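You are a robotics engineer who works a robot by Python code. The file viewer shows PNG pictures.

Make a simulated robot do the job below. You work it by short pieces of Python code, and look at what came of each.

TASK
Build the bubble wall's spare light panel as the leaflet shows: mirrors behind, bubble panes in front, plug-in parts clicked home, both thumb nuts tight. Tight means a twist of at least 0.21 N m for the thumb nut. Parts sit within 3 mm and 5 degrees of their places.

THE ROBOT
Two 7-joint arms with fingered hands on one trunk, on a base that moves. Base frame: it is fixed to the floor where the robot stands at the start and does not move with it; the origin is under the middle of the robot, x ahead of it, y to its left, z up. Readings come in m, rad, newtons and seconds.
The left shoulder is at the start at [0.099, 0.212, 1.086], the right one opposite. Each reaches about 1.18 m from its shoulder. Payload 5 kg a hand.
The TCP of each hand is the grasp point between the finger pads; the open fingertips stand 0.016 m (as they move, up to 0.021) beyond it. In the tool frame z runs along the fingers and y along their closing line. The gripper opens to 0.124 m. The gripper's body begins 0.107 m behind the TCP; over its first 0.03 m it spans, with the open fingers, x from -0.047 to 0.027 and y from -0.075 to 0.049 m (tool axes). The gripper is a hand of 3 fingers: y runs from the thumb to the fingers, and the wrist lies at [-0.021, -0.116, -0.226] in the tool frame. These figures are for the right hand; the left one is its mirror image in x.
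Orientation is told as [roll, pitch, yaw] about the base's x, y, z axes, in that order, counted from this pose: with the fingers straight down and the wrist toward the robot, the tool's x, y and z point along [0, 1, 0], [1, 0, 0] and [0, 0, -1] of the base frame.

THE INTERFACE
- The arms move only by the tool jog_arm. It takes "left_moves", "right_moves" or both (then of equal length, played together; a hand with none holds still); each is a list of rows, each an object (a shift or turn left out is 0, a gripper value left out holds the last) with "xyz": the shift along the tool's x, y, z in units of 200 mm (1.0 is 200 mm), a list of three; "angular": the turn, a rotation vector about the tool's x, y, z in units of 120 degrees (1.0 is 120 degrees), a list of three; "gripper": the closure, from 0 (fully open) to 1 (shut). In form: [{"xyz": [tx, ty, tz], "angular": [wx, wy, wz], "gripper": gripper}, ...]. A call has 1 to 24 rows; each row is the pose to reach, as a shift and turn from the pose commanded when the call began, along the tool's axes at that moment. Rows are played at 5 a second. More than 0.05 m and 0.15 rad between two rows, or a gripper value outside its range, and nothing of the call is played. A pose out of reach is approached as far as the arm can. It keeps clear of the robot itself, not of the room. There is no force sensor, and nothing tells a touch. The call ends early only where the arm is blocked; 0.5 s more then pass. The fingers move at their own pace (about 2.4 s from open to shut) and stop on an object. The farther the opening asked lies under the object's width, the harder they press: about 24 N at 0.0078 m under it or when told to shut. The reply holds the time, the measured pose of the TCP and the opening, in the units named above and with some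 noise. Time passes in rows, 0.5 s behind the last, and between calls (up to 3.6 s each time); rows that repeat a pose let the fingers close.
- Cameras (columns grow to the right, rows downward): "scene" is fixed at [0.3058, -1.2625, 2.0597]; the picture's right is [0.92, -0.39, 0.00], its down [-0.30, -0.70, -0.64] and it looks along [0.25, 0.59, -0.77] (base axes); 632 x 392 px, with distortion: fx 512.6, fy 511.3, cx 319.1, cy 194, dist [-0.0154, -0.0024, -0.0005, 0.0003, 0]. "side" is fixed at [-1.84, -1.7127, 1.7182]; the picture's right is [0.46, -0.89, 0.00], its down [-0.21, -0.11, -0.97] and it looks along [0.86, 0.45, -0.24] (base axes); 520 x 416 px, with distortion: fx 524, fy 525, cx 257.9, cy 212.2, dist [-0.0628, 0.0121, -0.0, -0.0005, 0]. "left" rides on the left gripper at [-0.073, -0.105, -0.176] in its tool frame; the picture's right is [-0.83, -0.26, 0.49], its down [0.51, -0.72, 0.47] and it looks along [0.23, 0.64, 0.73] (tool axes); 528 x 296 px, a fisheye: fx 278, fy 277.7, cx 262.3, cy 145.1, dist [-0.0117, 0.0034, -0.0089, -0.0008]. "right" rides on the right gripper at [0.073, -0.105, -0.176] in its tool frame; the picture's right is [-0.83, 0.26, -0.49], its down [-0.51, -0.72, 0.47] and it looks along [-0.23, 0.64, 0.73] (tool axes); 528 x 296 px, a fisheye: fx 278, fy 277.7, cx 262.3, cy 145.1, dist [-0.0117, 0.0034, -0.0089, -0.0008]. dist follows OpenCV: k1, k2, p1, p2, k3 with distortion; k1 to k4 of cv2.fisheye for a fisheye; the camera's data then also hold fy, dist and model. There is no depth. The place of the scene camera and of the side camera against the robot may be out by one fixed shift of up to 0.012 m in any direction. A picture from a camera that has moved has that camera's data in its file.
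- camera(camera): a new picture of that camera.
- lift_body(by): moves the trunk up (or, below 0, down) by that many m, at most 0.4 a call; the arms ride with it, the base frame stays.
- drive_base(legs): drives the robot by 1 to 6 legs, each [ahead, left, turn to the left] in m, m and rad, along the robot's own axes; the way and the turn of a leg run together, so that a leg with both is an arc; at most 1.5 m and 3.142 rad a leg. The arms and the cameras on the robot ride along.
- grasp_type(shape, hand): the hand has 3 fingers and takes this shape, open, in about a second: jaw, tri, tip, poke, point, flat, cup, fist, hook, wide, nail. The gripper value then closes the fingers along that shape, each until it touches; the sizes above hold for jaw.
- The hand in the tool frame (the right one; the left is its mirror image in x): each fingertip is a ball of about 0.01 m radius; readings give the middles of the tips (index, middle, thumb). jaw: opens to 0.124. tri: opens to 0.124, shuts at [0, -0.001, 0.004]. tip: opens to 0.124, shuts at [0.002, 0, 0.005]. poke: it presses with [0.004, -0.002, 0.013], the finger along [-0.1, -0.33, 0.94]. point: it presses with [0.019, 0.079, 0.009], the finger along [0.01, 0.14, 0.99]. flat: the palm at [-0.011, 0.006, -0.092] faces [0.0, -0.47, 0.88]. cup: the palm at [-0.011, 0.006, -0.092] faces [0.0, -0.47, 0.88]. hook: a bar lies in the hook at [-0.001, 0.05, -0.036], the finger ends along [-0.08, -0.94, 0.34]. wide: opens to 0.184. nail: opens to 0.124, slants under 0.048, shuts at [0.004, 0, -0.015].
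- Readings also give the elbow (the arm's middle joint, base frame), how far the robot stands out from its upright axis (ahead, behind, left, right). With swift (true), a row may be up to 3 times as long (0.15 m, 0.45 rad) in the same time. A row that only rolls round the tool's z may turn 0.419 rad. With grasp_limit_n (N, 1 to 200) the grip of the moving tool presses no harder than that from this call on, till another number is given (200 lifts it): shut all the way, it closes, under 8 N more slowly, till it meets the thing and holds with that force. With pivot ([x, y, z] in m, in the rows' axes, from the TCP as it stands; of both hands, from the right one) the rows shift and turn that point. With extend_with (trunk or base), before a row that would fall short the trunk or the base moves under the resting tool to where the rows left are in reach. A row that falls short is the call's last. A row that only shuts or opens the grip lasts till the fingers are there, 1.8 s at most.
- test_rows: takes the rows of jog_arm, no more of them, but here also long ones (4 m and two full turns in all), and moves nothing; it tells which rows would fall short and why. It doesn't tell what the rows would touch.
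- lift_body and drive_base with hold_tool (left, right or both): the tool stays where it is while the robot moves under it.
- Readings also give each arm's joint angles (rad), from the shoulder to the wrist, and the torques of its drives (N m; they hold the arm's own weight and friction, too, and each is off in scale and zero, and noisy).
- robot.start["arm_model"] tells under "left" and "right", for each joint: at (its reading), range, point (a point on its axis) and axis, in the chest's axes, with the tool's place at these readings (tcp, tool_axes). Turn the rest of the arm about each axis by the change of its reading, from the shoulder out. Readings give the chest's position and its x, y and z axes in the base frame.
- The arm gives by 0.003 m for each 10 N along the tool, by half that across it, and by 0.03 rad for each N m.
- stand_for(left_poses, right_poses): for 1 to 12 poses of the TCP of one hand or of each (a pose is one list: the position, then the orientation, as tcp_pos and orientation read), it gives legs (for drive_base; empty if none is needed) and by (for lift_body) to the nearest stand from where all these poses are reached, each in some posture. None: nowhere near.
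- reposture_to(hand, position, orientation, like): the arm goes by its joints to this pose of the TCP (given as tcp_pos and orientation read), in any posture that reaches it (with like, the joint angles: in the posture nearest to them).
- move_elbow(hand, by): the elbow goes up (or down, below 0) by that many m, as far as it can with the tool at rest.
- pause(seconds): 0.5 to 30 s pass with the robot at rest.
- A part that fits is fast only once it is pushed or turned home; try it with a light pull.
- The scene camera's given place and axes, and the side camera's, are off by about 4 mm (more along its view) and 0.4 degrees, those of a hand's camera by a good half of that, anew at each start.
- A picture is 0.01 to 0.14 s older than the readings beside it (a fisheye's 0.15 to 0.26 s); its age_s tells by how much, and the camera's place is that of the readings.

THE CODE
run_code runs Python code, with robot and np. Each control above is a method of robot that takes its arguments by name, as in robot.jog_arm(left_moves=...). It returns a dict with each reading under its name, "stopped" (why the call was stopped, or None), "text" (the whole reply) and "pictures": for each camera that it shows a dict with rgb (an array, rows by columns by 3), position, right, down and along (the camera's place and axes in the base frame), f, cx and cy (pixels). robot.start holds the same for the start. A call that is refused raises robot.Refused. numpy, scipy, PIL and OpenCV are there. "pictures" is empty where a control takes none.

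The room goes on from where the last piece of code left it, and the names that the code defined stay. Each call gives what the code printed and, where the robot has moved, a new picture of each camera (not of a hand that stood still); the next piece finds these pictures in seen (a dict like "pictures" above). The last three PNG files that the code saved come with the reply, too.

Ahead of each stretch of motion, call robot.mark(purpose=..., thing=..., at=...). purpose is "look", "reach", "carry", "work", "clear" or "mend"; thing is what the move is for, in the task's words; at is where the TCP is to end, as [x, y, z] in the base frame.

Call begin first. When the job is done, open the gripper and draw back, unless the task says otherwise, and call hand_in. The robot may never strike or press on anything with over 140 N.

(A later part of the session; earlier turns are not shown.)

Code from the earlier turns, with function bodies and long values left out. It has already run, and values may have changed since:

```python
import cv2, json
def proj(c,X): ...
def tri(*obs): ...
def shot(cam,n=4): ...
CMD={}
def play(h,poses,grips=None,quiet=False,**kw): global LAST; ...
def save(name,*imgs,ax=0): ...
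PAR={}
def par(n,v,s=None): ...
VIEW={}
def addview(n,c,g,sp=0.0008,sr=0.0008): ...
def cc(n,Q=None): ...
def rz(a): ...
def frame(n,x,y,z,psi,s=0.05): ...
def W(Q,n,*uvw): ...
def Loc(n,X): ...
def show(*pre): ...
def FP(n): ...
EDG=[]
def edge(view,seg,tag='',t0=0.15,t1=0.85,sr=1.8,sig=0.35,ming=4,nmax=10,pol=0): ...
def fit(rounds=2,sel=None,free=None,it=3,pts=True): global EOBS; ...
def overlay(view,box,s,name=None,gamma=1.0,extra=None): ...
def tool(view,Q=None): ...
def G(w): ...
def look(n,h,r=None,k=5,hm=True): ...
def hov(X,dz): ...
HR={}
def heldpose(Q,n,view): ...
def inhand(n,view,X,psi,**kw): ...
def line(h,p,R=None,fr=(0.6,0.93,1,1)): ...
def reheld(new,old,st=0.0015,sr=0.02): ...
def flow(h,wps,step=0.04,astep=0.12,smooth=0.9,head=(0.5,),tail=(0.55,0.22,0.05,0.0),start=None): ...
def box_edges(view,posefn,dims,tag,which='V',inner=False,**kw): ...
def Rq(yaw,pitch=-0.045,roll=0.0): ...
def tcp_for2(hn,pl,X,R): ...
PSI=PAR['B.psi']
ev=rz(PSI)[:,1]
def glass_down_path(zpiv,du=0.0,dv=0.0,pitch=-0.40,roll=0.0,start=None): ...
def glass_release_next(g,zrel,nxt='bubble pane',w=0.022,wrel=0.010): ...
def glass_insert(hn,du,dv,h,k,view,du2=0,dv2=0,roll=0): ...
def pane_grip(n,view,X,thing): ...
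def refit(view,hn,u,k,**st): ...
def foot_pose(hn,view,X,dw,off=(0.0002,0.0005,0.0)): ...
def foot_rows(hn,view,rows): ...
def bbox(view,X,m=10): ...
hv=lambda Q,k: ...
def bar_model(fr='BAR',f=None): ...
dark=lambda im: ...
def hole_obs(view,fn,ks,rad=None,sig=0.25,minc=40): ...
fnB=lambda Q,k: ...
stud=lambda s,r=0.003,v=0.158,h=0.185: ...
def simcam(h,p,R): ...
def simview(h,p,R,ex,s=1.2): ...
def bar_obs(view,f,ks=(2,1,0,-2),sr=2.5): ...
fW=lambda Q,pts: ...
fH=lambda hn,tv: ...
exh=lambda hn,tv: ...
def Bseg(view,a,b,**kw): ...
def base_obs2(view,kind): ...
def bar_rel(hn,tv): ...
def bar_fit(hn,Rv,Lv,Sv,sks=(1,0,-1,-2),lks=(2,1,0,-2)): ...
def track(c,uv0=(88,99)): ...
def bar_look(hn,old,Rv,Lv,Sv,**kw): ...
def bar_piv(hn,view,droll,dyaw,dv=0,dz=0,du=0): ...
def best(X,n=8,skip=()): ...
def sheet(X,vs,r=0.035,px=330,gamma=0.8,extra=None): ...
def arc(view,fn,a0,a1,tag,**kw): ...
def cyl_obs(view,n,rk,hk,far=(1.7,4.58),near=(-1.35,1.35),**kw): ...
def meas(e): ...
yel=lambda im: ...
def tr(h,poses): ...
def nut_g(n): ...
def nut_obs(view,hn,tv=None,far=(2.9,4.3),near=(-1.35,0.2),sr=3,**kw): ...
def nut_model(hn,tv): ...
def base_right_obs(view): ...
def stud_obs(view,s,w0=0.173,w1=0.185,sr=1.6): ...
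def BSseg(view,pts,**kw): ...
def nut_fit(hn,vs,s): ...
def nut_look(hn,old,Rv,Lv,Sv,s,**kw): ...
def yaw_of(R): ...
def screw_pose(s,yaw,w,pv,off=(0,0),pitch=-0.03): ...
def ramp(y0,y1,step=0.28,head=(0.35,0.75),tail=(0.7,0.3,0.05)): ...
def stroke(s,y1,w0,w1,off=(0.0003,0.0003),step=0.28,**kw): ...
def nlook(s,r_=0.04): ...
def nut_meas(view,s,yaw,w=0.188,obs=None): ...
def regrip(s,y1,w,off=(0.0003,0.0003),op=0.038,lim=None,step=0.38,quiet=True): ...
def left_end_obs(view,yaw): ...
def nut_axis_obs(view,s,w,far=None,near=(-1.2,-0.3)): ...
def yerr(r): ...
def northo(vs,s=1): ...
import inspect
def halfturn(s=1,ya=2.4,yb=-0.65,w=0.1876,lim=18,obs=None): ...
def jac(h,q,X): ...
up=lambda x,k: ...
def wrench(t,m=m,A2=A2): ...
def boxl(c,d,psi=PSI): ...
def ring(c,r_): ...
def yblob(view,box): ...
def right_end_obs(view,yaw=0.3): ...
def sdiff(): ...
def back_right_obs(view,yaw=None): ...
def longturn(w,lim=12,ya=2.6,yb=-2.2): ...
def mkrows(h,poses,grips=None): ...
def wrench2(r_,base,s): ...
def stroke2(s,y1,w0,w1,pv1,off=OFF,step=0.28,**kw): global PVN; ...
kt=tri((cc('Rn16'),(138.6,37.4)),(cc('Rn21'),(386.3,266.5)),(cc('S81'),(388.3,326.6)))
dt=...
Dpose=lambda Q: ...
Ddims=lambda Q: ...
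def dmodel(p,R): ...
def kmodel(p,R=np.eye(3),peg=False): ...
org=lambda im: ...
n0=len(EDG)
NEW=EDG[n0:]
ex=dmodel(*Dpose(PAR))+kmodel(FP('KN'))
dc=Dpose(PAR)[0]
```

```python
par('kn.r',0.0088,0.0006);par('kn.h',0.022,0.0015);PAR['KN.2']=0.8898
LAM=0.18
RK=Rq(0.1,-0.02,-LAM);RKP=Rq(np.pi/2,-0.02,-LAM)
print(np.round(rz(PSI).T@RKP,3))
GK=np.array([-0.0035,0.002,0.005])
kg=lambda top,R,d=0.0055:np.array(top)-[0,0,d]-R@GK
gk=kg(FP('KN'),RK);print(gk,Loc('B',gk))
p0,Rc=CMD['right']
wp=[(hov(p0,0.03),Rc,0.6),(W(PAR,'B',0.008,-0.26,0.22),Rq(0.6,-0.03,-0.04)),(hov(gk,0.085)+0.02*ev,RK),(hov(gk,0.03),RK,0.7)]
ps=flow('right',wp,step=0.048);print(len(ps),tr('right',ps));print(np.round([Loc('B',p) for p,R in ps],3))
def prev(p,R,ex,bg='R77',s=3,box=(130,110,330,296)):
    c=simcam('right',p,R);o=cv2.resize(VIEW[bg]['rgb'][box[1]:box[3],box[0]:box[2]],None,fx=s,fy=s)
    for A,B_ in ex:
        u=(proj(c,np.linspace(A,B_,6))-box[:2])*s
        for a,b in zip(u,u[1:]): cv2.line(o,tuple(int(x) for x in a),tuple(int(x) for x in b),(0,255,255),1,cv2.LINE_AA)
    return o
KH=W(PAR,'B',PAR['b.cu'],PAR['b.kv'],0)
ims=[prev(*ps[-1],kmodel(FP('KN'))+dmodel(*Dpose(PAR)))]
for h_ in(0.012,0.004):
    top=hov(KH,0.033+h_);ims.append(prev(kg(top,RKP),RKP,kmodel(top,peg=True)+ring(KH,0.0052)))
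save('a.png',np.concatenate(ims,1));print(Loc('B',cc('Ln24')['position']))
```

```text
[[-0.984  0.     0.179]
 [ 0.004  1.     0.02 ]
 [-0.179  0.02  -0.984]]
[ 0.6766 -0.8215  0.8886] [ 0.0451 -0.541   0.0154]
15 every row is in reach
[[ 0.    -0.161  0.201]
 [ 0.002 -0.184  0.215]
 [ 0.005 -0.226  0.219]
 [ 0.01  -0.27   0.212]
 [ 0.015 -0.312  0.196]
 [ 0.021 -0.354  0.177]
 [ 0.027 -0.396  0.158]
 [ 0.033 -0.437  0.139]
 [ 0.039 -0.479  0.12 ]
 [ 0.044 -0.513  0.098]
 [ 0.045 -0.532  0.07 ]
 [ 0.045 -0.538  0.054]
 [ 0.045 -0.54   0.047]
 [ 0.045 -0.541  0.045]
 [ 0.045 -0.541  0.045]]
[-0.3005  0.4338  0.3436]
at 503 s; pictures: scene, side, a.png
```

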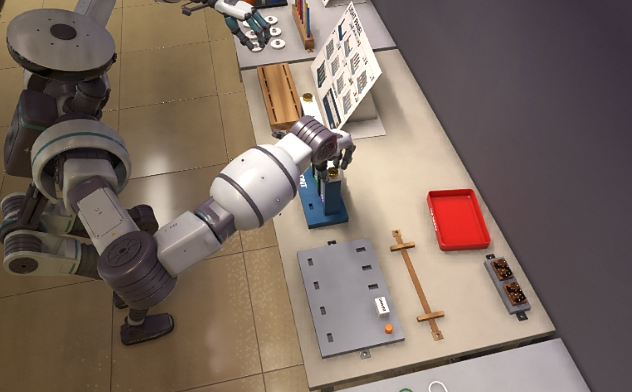

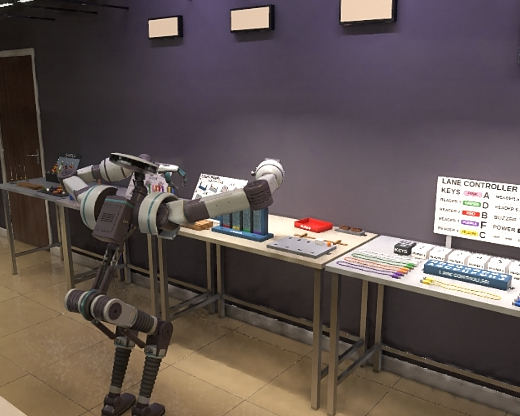

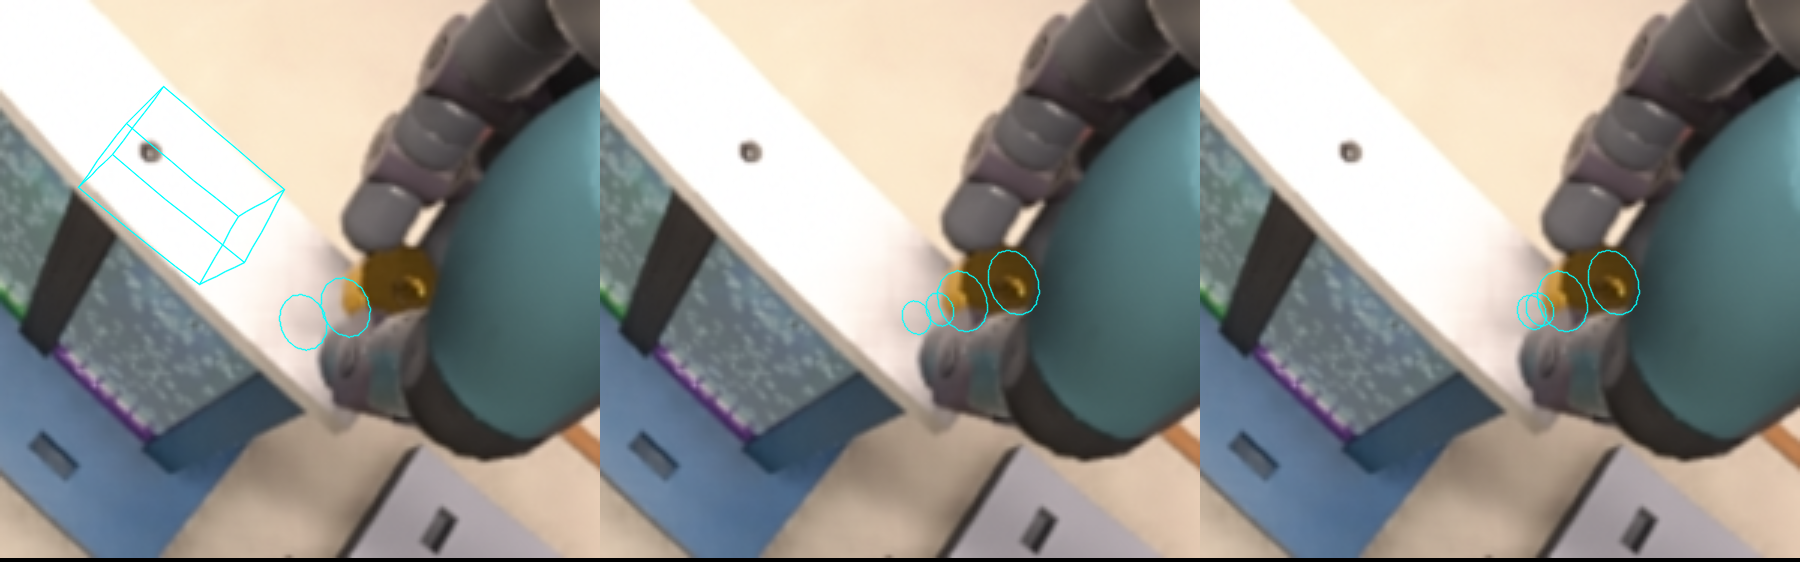

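```python
wp=[(hov(p0,0.04),Rc,0.55),(W(PAR,'B',0.008,-0.26,0.225),Rq(0.6,-0.03,-0.04)),(hov(gk,0.085)+0.02*ev,RK),(hov(gk,0.03),RK,0.7)]
ps=flow('right',wp,step=0.048);print(len(ps),tr('right',ps),np.round([Loc('B',p) for p,R in ps[:3]],3))
robot.mark(purpose='reach',thing='knob',at=[float(x) for x in ps[-1][0]])
r=play('right',ps,[G(0.042)]*4+[G(0.030)]*(len(ps)-4))
look('R80','right',hm=False);look('L78','left',hm=False);addview('S84',shot('scene',6),'scene')
ex=dmodel(*Dpose(PAR))+kmodel(FP('KN'))
save('a.png',sheet(FP('KN')+0.025*ev-[0,0,0.01],['R80','S84','L78'],0.06,600,0.9),sheet(FP('KN')+0.025*ev-[0,0,0.01],['R80','S84','L78'],0.06,600,0.9,extra=ex))
```

```text
16 every row is in reach [[ 0.    -0.161  0.2  ]
 [ 0.001 -0.17   0.219]
 [ 0.003 -0.2    0.226]]
right t 505.8 stop None pos [ 0.6761 -0.8219  0.9173] err mm [-0.5 -0.4 -1.3] rot err [-0.001  0.004  0.001] open 0.0323
   q [0.332, 1.557, 0.426, 1.426, 1.426, -1.021, -0.108] tq [20.24, 28.22, 16.27, 3.7, -0.24, 1.26, -0.07]
at 506 s; pictures: scene, right, side, a.png
```

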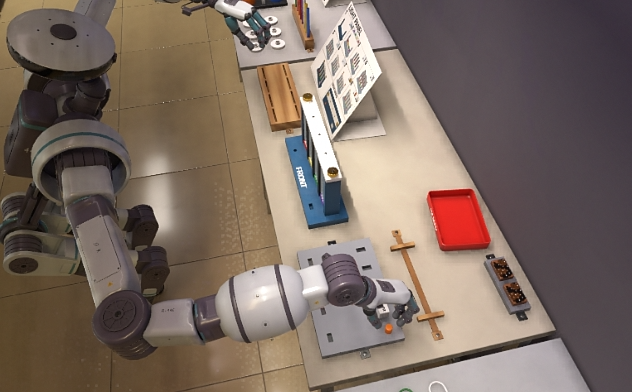

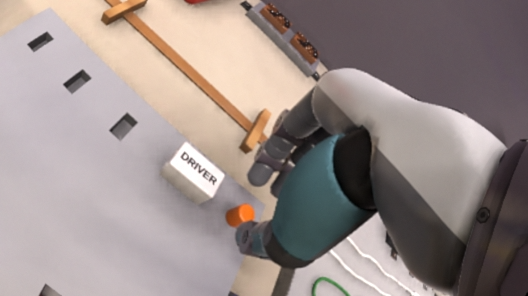

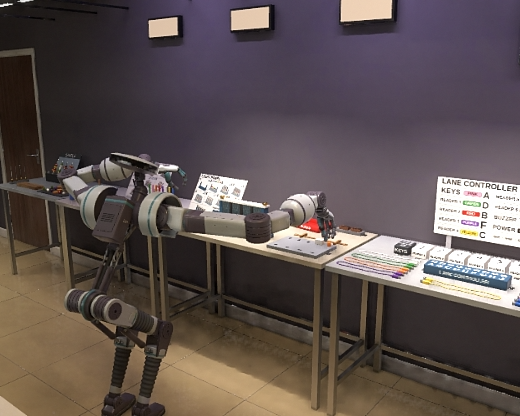

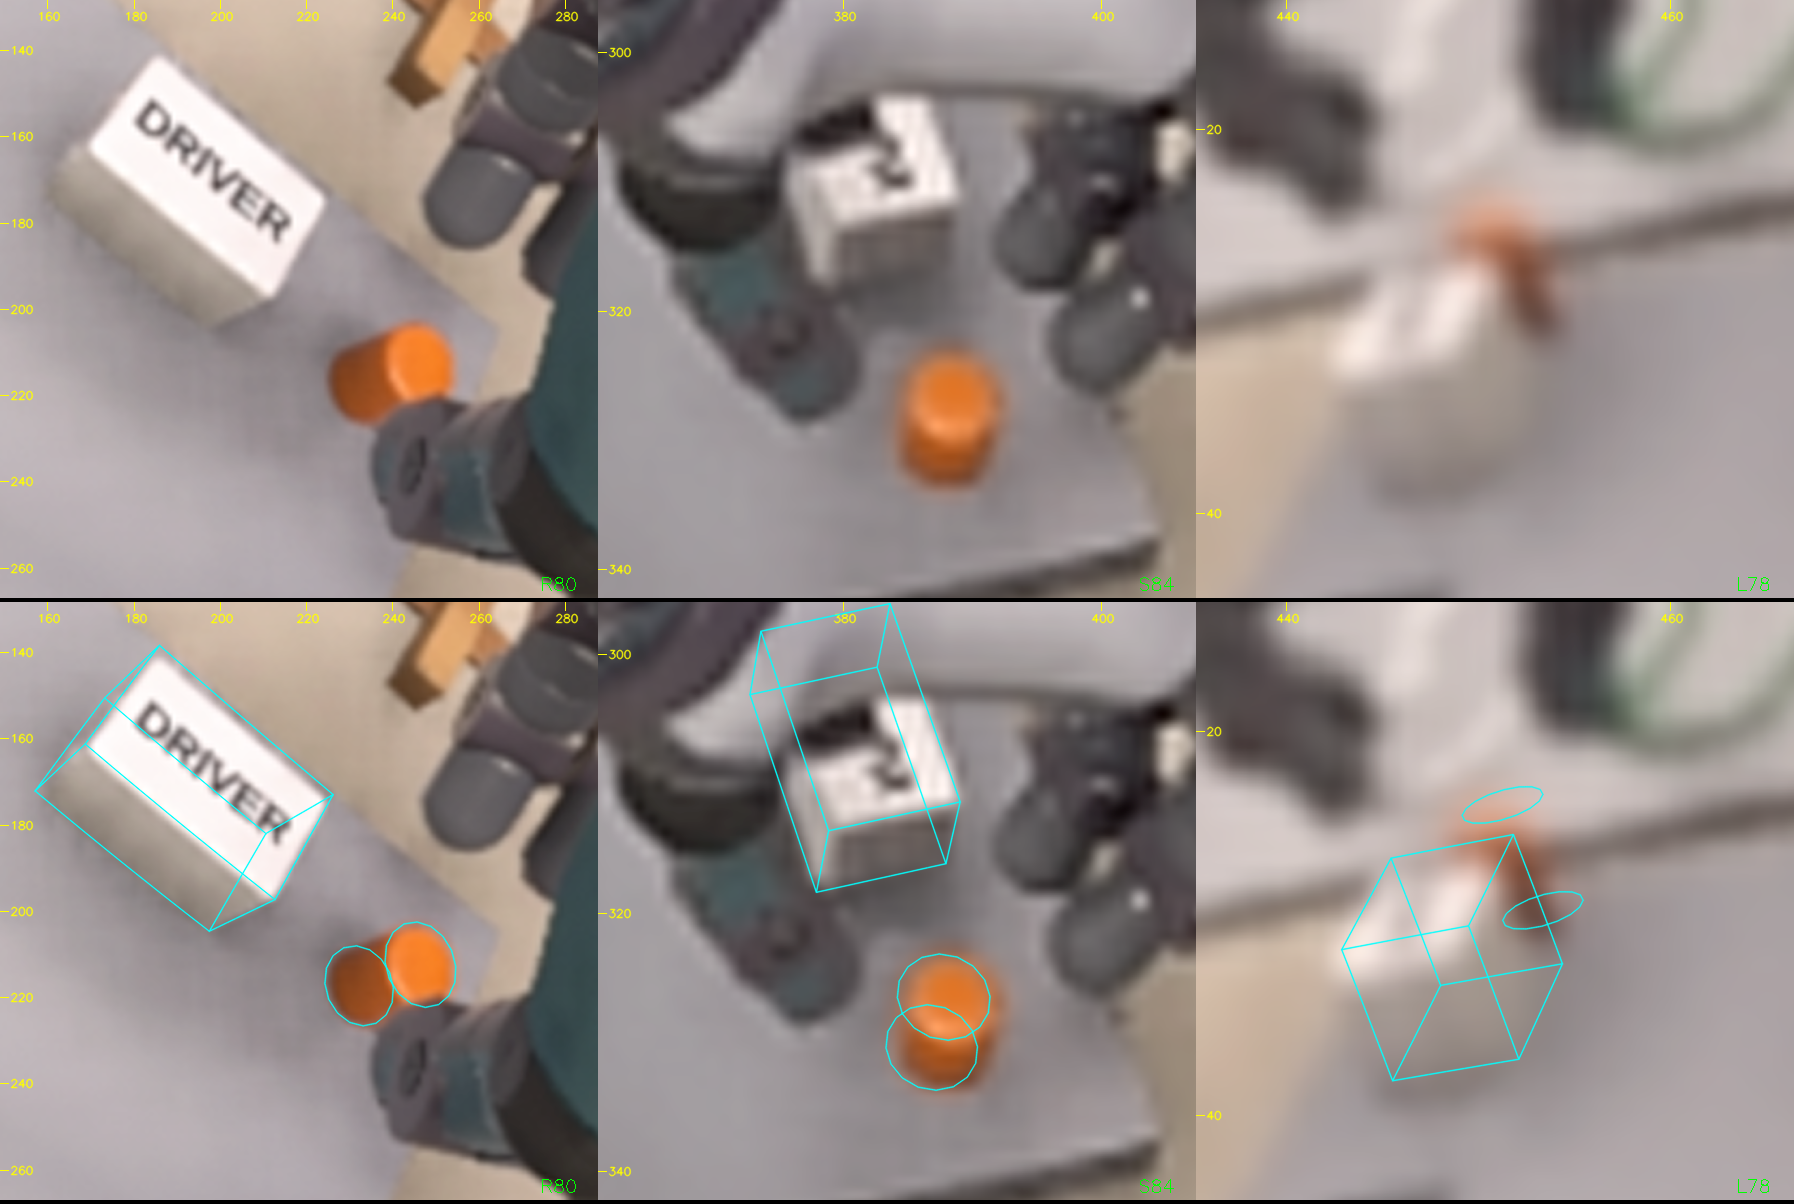

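```python
n0=len(EDG)
box_edges('R80',Dpose,Ddims,'drv',which='T',inner=True,sr=3,sig=0.2,nmax=8);box_edges('R80',Dpose,Ddims,'drv',which='B',sr=3,sig=0.4)
ktop=lambda Q:np.array([Q[f'KN.{k}'] for k in range(3)])
arc('R80',lambda Q:(ktop(Q),Q['kn.r']),-0.9,0.9,'cyl',sr=2.2,sig=0.25);arc('R80',lambda Q:(ktop(Q),Q['kn.r']),2.6,4.7,'cyl',sr=2.2,sig=0.25,chan=org)
arc('R80',lambda Q:(ktop(Q)-[0,0,Q['kn.h']],Q['kn.r']),-1.4,1.2,'cyl',sr=2.2,sig=0.25)
cyl_obs('S84','KN','kn.r','kn.h',sr=2.2)
for e in EDG[n0:]: e['polys']=[];e['new']=1
for e in NEW:
    if e['view'] not in('R15',): e['sig']=0.8
vs=('R80','R16','Rn16','Rn20','Rn19','Rn21')
fit(4,sel=lambda e:e.get('new')==1,free=lambda k:k.split('.')[0] in('D','dr','KN','kn','R16'),pts=False);show('D.','dr.','KN','kn.')
ex=dmodel(*Dpose(PAR))+kmodel(FP('KN'));dc=Dpose(PAR)[0]
print(Loc('B',dc),Loc('B',FP('KN')),Loc('B',tool('R80')[0]))
save('a.png',np.concatenate([overlay('R80',(150,130,270,240),8),overlay('R80',(150,130,270,240),8,extra=ex)],1))
```

```text
{'R15': (26, 0.37), 'R16': (27, 0.61), 'Rn16': (25, 0.84), 'Rn20': (23, 1.18), 'Rn19': (22, 1.01), 'Rn21': (22, 0.46), 'S81': (19, 0.86), 'S79': (21, 1.2), 'R80': (65, 0.09), 'S84': (8, 0.67)}
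D.x=687.5(0.2)  D.y=-769.4(0.1)  D.z=896.2(0.3)  D.psi=-170.7(7.7)
dr.u=12.7(0.1)  dr.v=21.4(0.1)  dr.h=26.0(0.3)
KN.0=678.4(0.3)  KN.1=-826.8(0.3)  KN.2=888.5(0.5)
kn.r=8.4(0.1)  kn.h=21.1(0.4)
[ 0.0465 -0.4877  0.0231] [ 0.0478 -0.5458  0.0153] [ 0.0452 -0.5406  0.0441]
at 506 s; pictures: a.png
```

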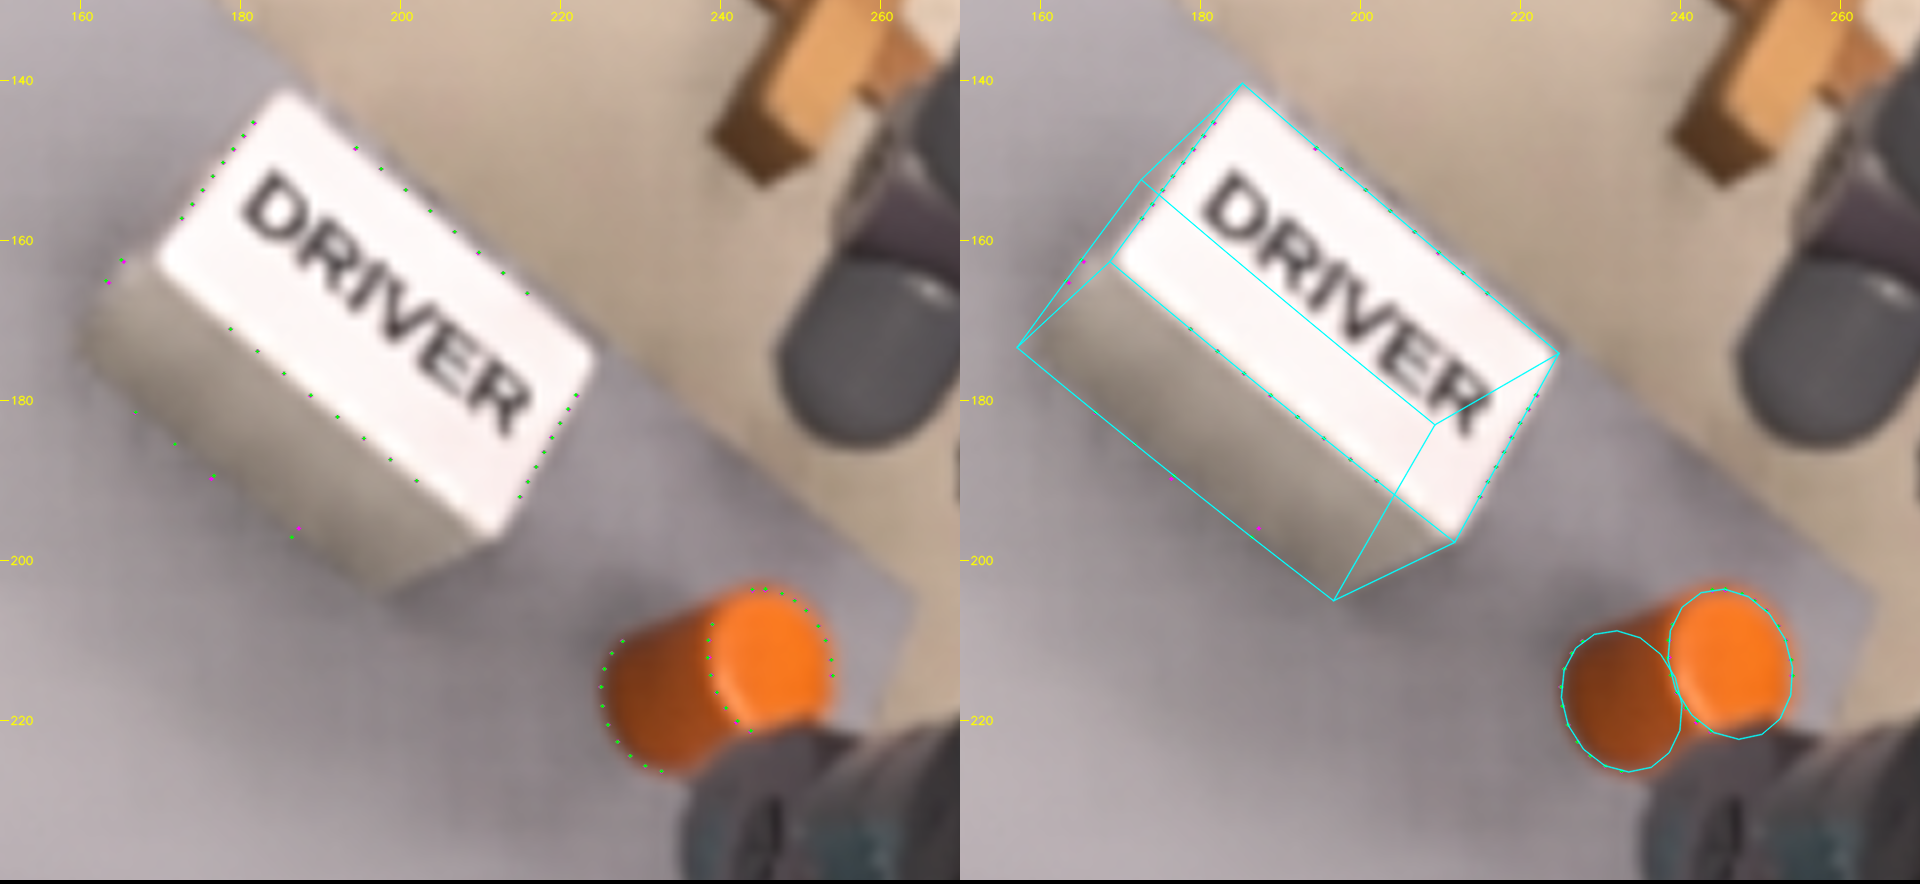

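```python
gk=kg(FP('KN'),RK)+[0,0,0.0006]
robot.mark(purpose='reach',thing='knob',at=[float(x) for x in gk])
ps=line('right',gk,fr=(0.45,0.8,0.96,1,1,1))
r=play('right',ps,[G(0.030),G(0.028),G(0.027),G(0.027),1,1],grasp_limit_n=16);print(r['right_fingertips'])
look('R81','right',hm=False);look('L79','left',hm=False);addview('S85',shot('scene',6),'scene')
inhand('hk','R81',FP('KN'),PSI,st=0.001,sr=0.03);show('hk.')
ex=kmodel(*heldpose(PAR,'hk','R81'))
save('a.png',sheet(FP('KN')-[0,0,0.008],['R81','S85','L79'],0.04,600,0.9),sheet(FP('KN')-[0,0,0.008],['R81','S85','L79'],0.04,600,0.9,extra=ex))
```

```text
right t 508.3 stop None pos [ 0.6771 -0.8221  0.8881] err mm [0.4 0.2 0.3] rot err [-0.001  0.003  0.001] open 0.0091
   q [0.314, 1.543, 0.396, 1.426, 1.419, -0.974, -0.106] tq [18.33, 28.14, 16.52, 2.12, -0.16, 1.42, -0.22]
[[0.0082, 0.0116, 0.0043], [-0.0167, 0.0141, 0.0051], [-0.0003, -0.014, 0.0033]]
hk.t0=-4.5(0.0)  hk.w0=0.0(0.0)  hk.t1=1.4(0.0)  hk.w1=0.0(0.0)  hk.t2=0.4(0.0)  hk.w2=0.0(0.0)
at 508 s; pictures: scene, right, side, a.png
```

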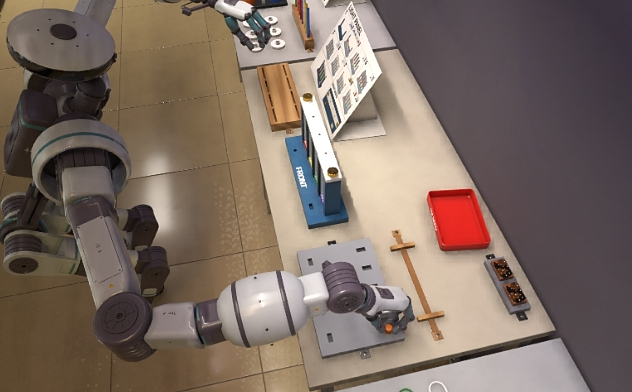

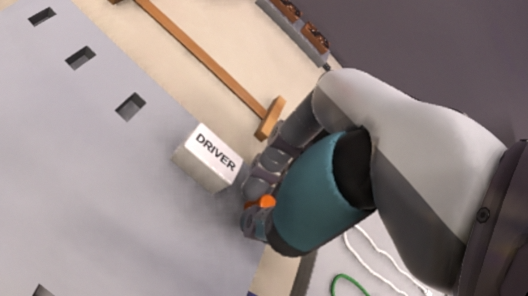

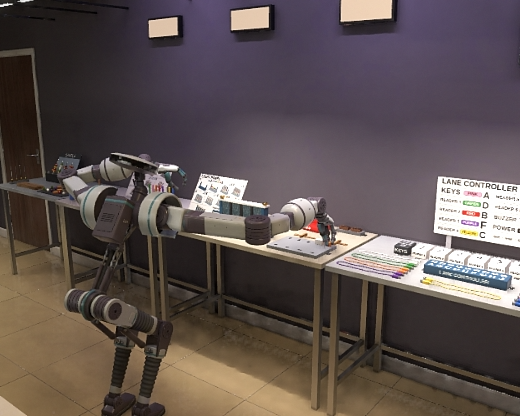

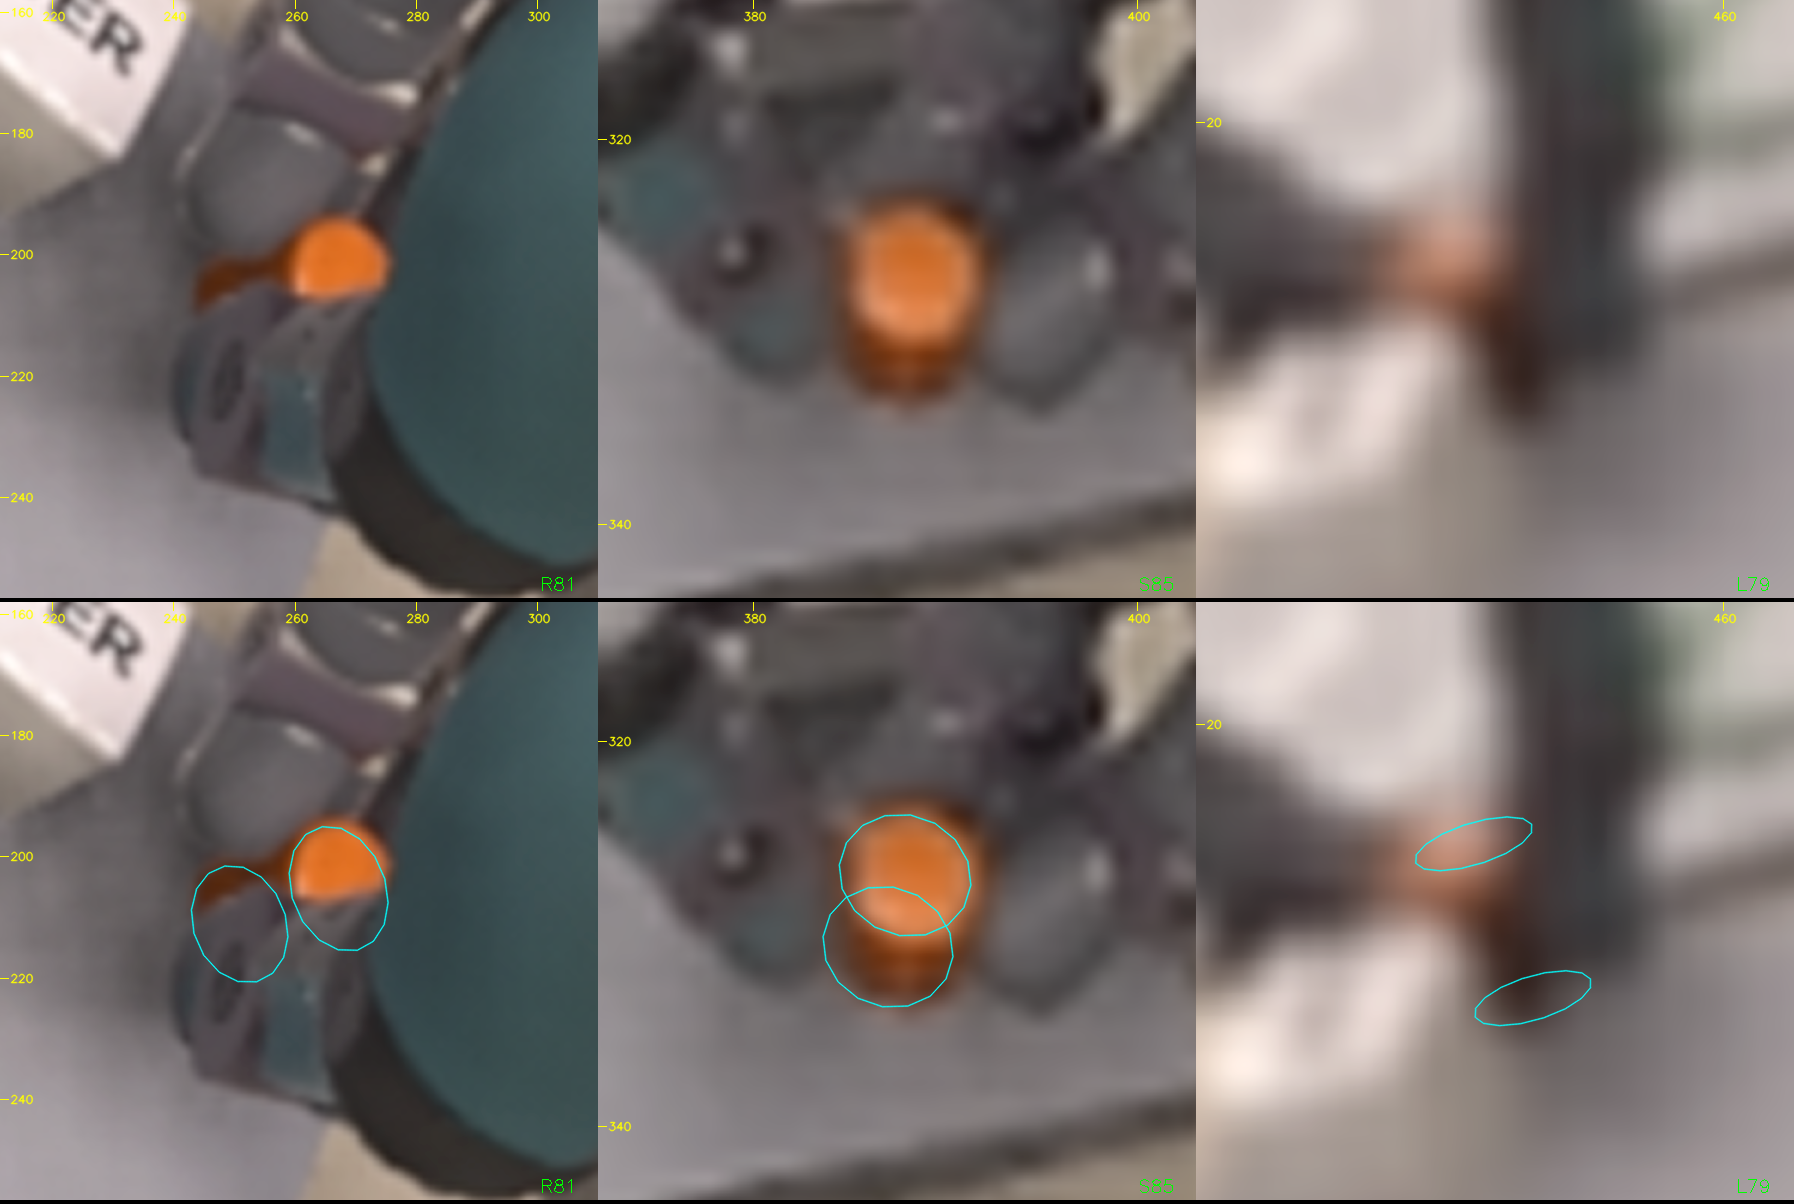

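```python
par('kn.pl',0.011,0.001);par('kn.pr',0.0048,0.0004)
Rk_in=HR['hk'];RKP=rz(np.pi/2-0.1)@CMD['right'][1]
T_=tcp_for2('hk',(0,0,-PAR['kn.h']-0.011),hov(KH,0.008),RKP)-[0.001,0.001,0];print(Loc('B',T_))
p0,Rc=CMD['right']
Ry=lambda y:rz(y-0.1)@Rc
wp=[(hov(p0,0.035),Rc,0.35),(W(PAR,'B',0.005,-0.47,0.085),Ry(0.4)),(W(PAR,'B',-0.085,-0.29,0.09),Ry(1.05)),(W(PAR,'B',-0.10,-0.12,0.085),Ry(1.45)),(W(PAR,'B',-0.085,0.075,0.07),RKP),(hov(T_,0.012),RKP,0.7),(T_,RKP,0.4)]
ps=flow('right',wp,step=0.048,astep=0.14);print(len(ps));print(np.round([np.r_[Loc('B',p),yaw_of(R)] for p,R in ps],3))
print(tr('right',ps[:24]))
```

```text
[-0.0583  0.1174  0.0396]
23
[[ 0.045 -0.542  0.023  0.1  ]
 [ 0.045 -0.541  0.039  0.105]
 [ 0.037 -0.527  0.055  0.163]
 [ 0.021 -0.498  0.071  0.283]
 [ 0.002 -0.464  0.082  0.419]
 [-0.016 -0.427  0.086  0.555]
 [-0.035 -0.39   0.087  0.69 ]
 [-0.054 -0.352  0.088  0.826]
 [-0.072 -0.314  0.089  0.961]
 [-0.085 -0.273  0.089  1.085]
 [-0.091 -0.227  0.088  1.197]
 [-0.095 -0.181  0.087  1.306]
 [-0.098 -0.135  0.085  1.405]
 [-0.097 -0.089  0.083  1.467]
 [-0.094 -0.042  0.079  1.498]
 [-0.09   0.004  0.075  1.527]
 [-0.086  0.049  0.071  1.554]
 [-0.076  0.085  0.064  1.569]
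 [-0.064  0.109  0.052  1.571]
 [-0.058  0.117  0.045  1.571]
 [-0.058  0.117  0.041  1.571]
 [-0.058  0.117  0.04   1.571]
 [-0.058  0.117  0.04   1.571]]
every row is in reach
at 508 s; pictures: scene, side
```

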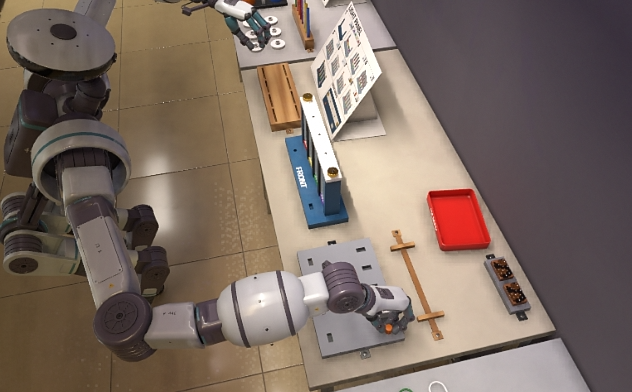

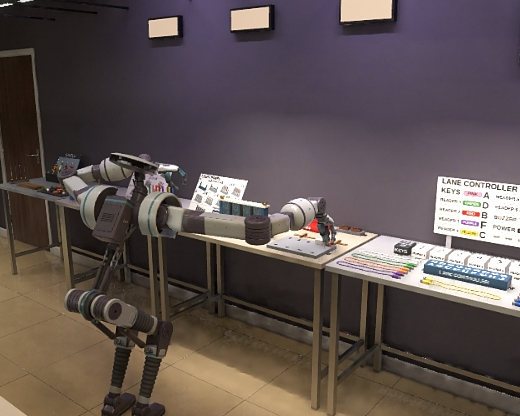

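```python
robot.mark(purpose='carry',thing='knob',at=[float(x) for x in T_])
r=play('right',ps);print(r['right_fingertips'])
def klook(hn,old,Rv,Lv,Sv,st=0.001,sr=0.03):
    look(Rv,'right',hm=False);look(Lv,'left',hm=False);addview(Sv,shot('scene',6),'scene');reheld(hn,old,st,sr)
    p,R=heldpose(PAR,hn,Rv);print('tool',np.round(Loc('B',tool(Rv)[0]),4));ex=kmodel(p,R,True)+ring(KH,0.0052)
    X=p-[0,0,0.02];save('a.png',sheet(X,[Rv,Lv,Sv],0.04,600,0.7),sheet(X,[Rv,Lv,Sv],0.04,600,0.7,extra=ex))
klook('hk2','hk','R82','L80','S86')
save('b.png',up(VIEW['R82']['rgb'],3));save('c.png',up(VIEW['L80']['rgb'],3))
```

```text
right t 513.1 stop None pos [ 0.6918 -0.1562  0.9131] err mm [-0.1 -0.9  0.4] rot err [-0.002 -0.002 -0.003] open 0.0075
   q [-0.18, 2.281, 0.695, 2.002, 2.297, -0.543, -0.852] tq [33.3, 7.11, 13.99, -6.92, 0.67, 1.18, -0.32]
[[0.0098, 0.0097, 0.004], [-0.0167, 0.0141, 0.0051], [0.001, -0.0147, 0.0035]]
tool [-0.0576  0.117   0.0402]
at 513 s; pictures: scene, right, side, a.png, b.png, c.png
```

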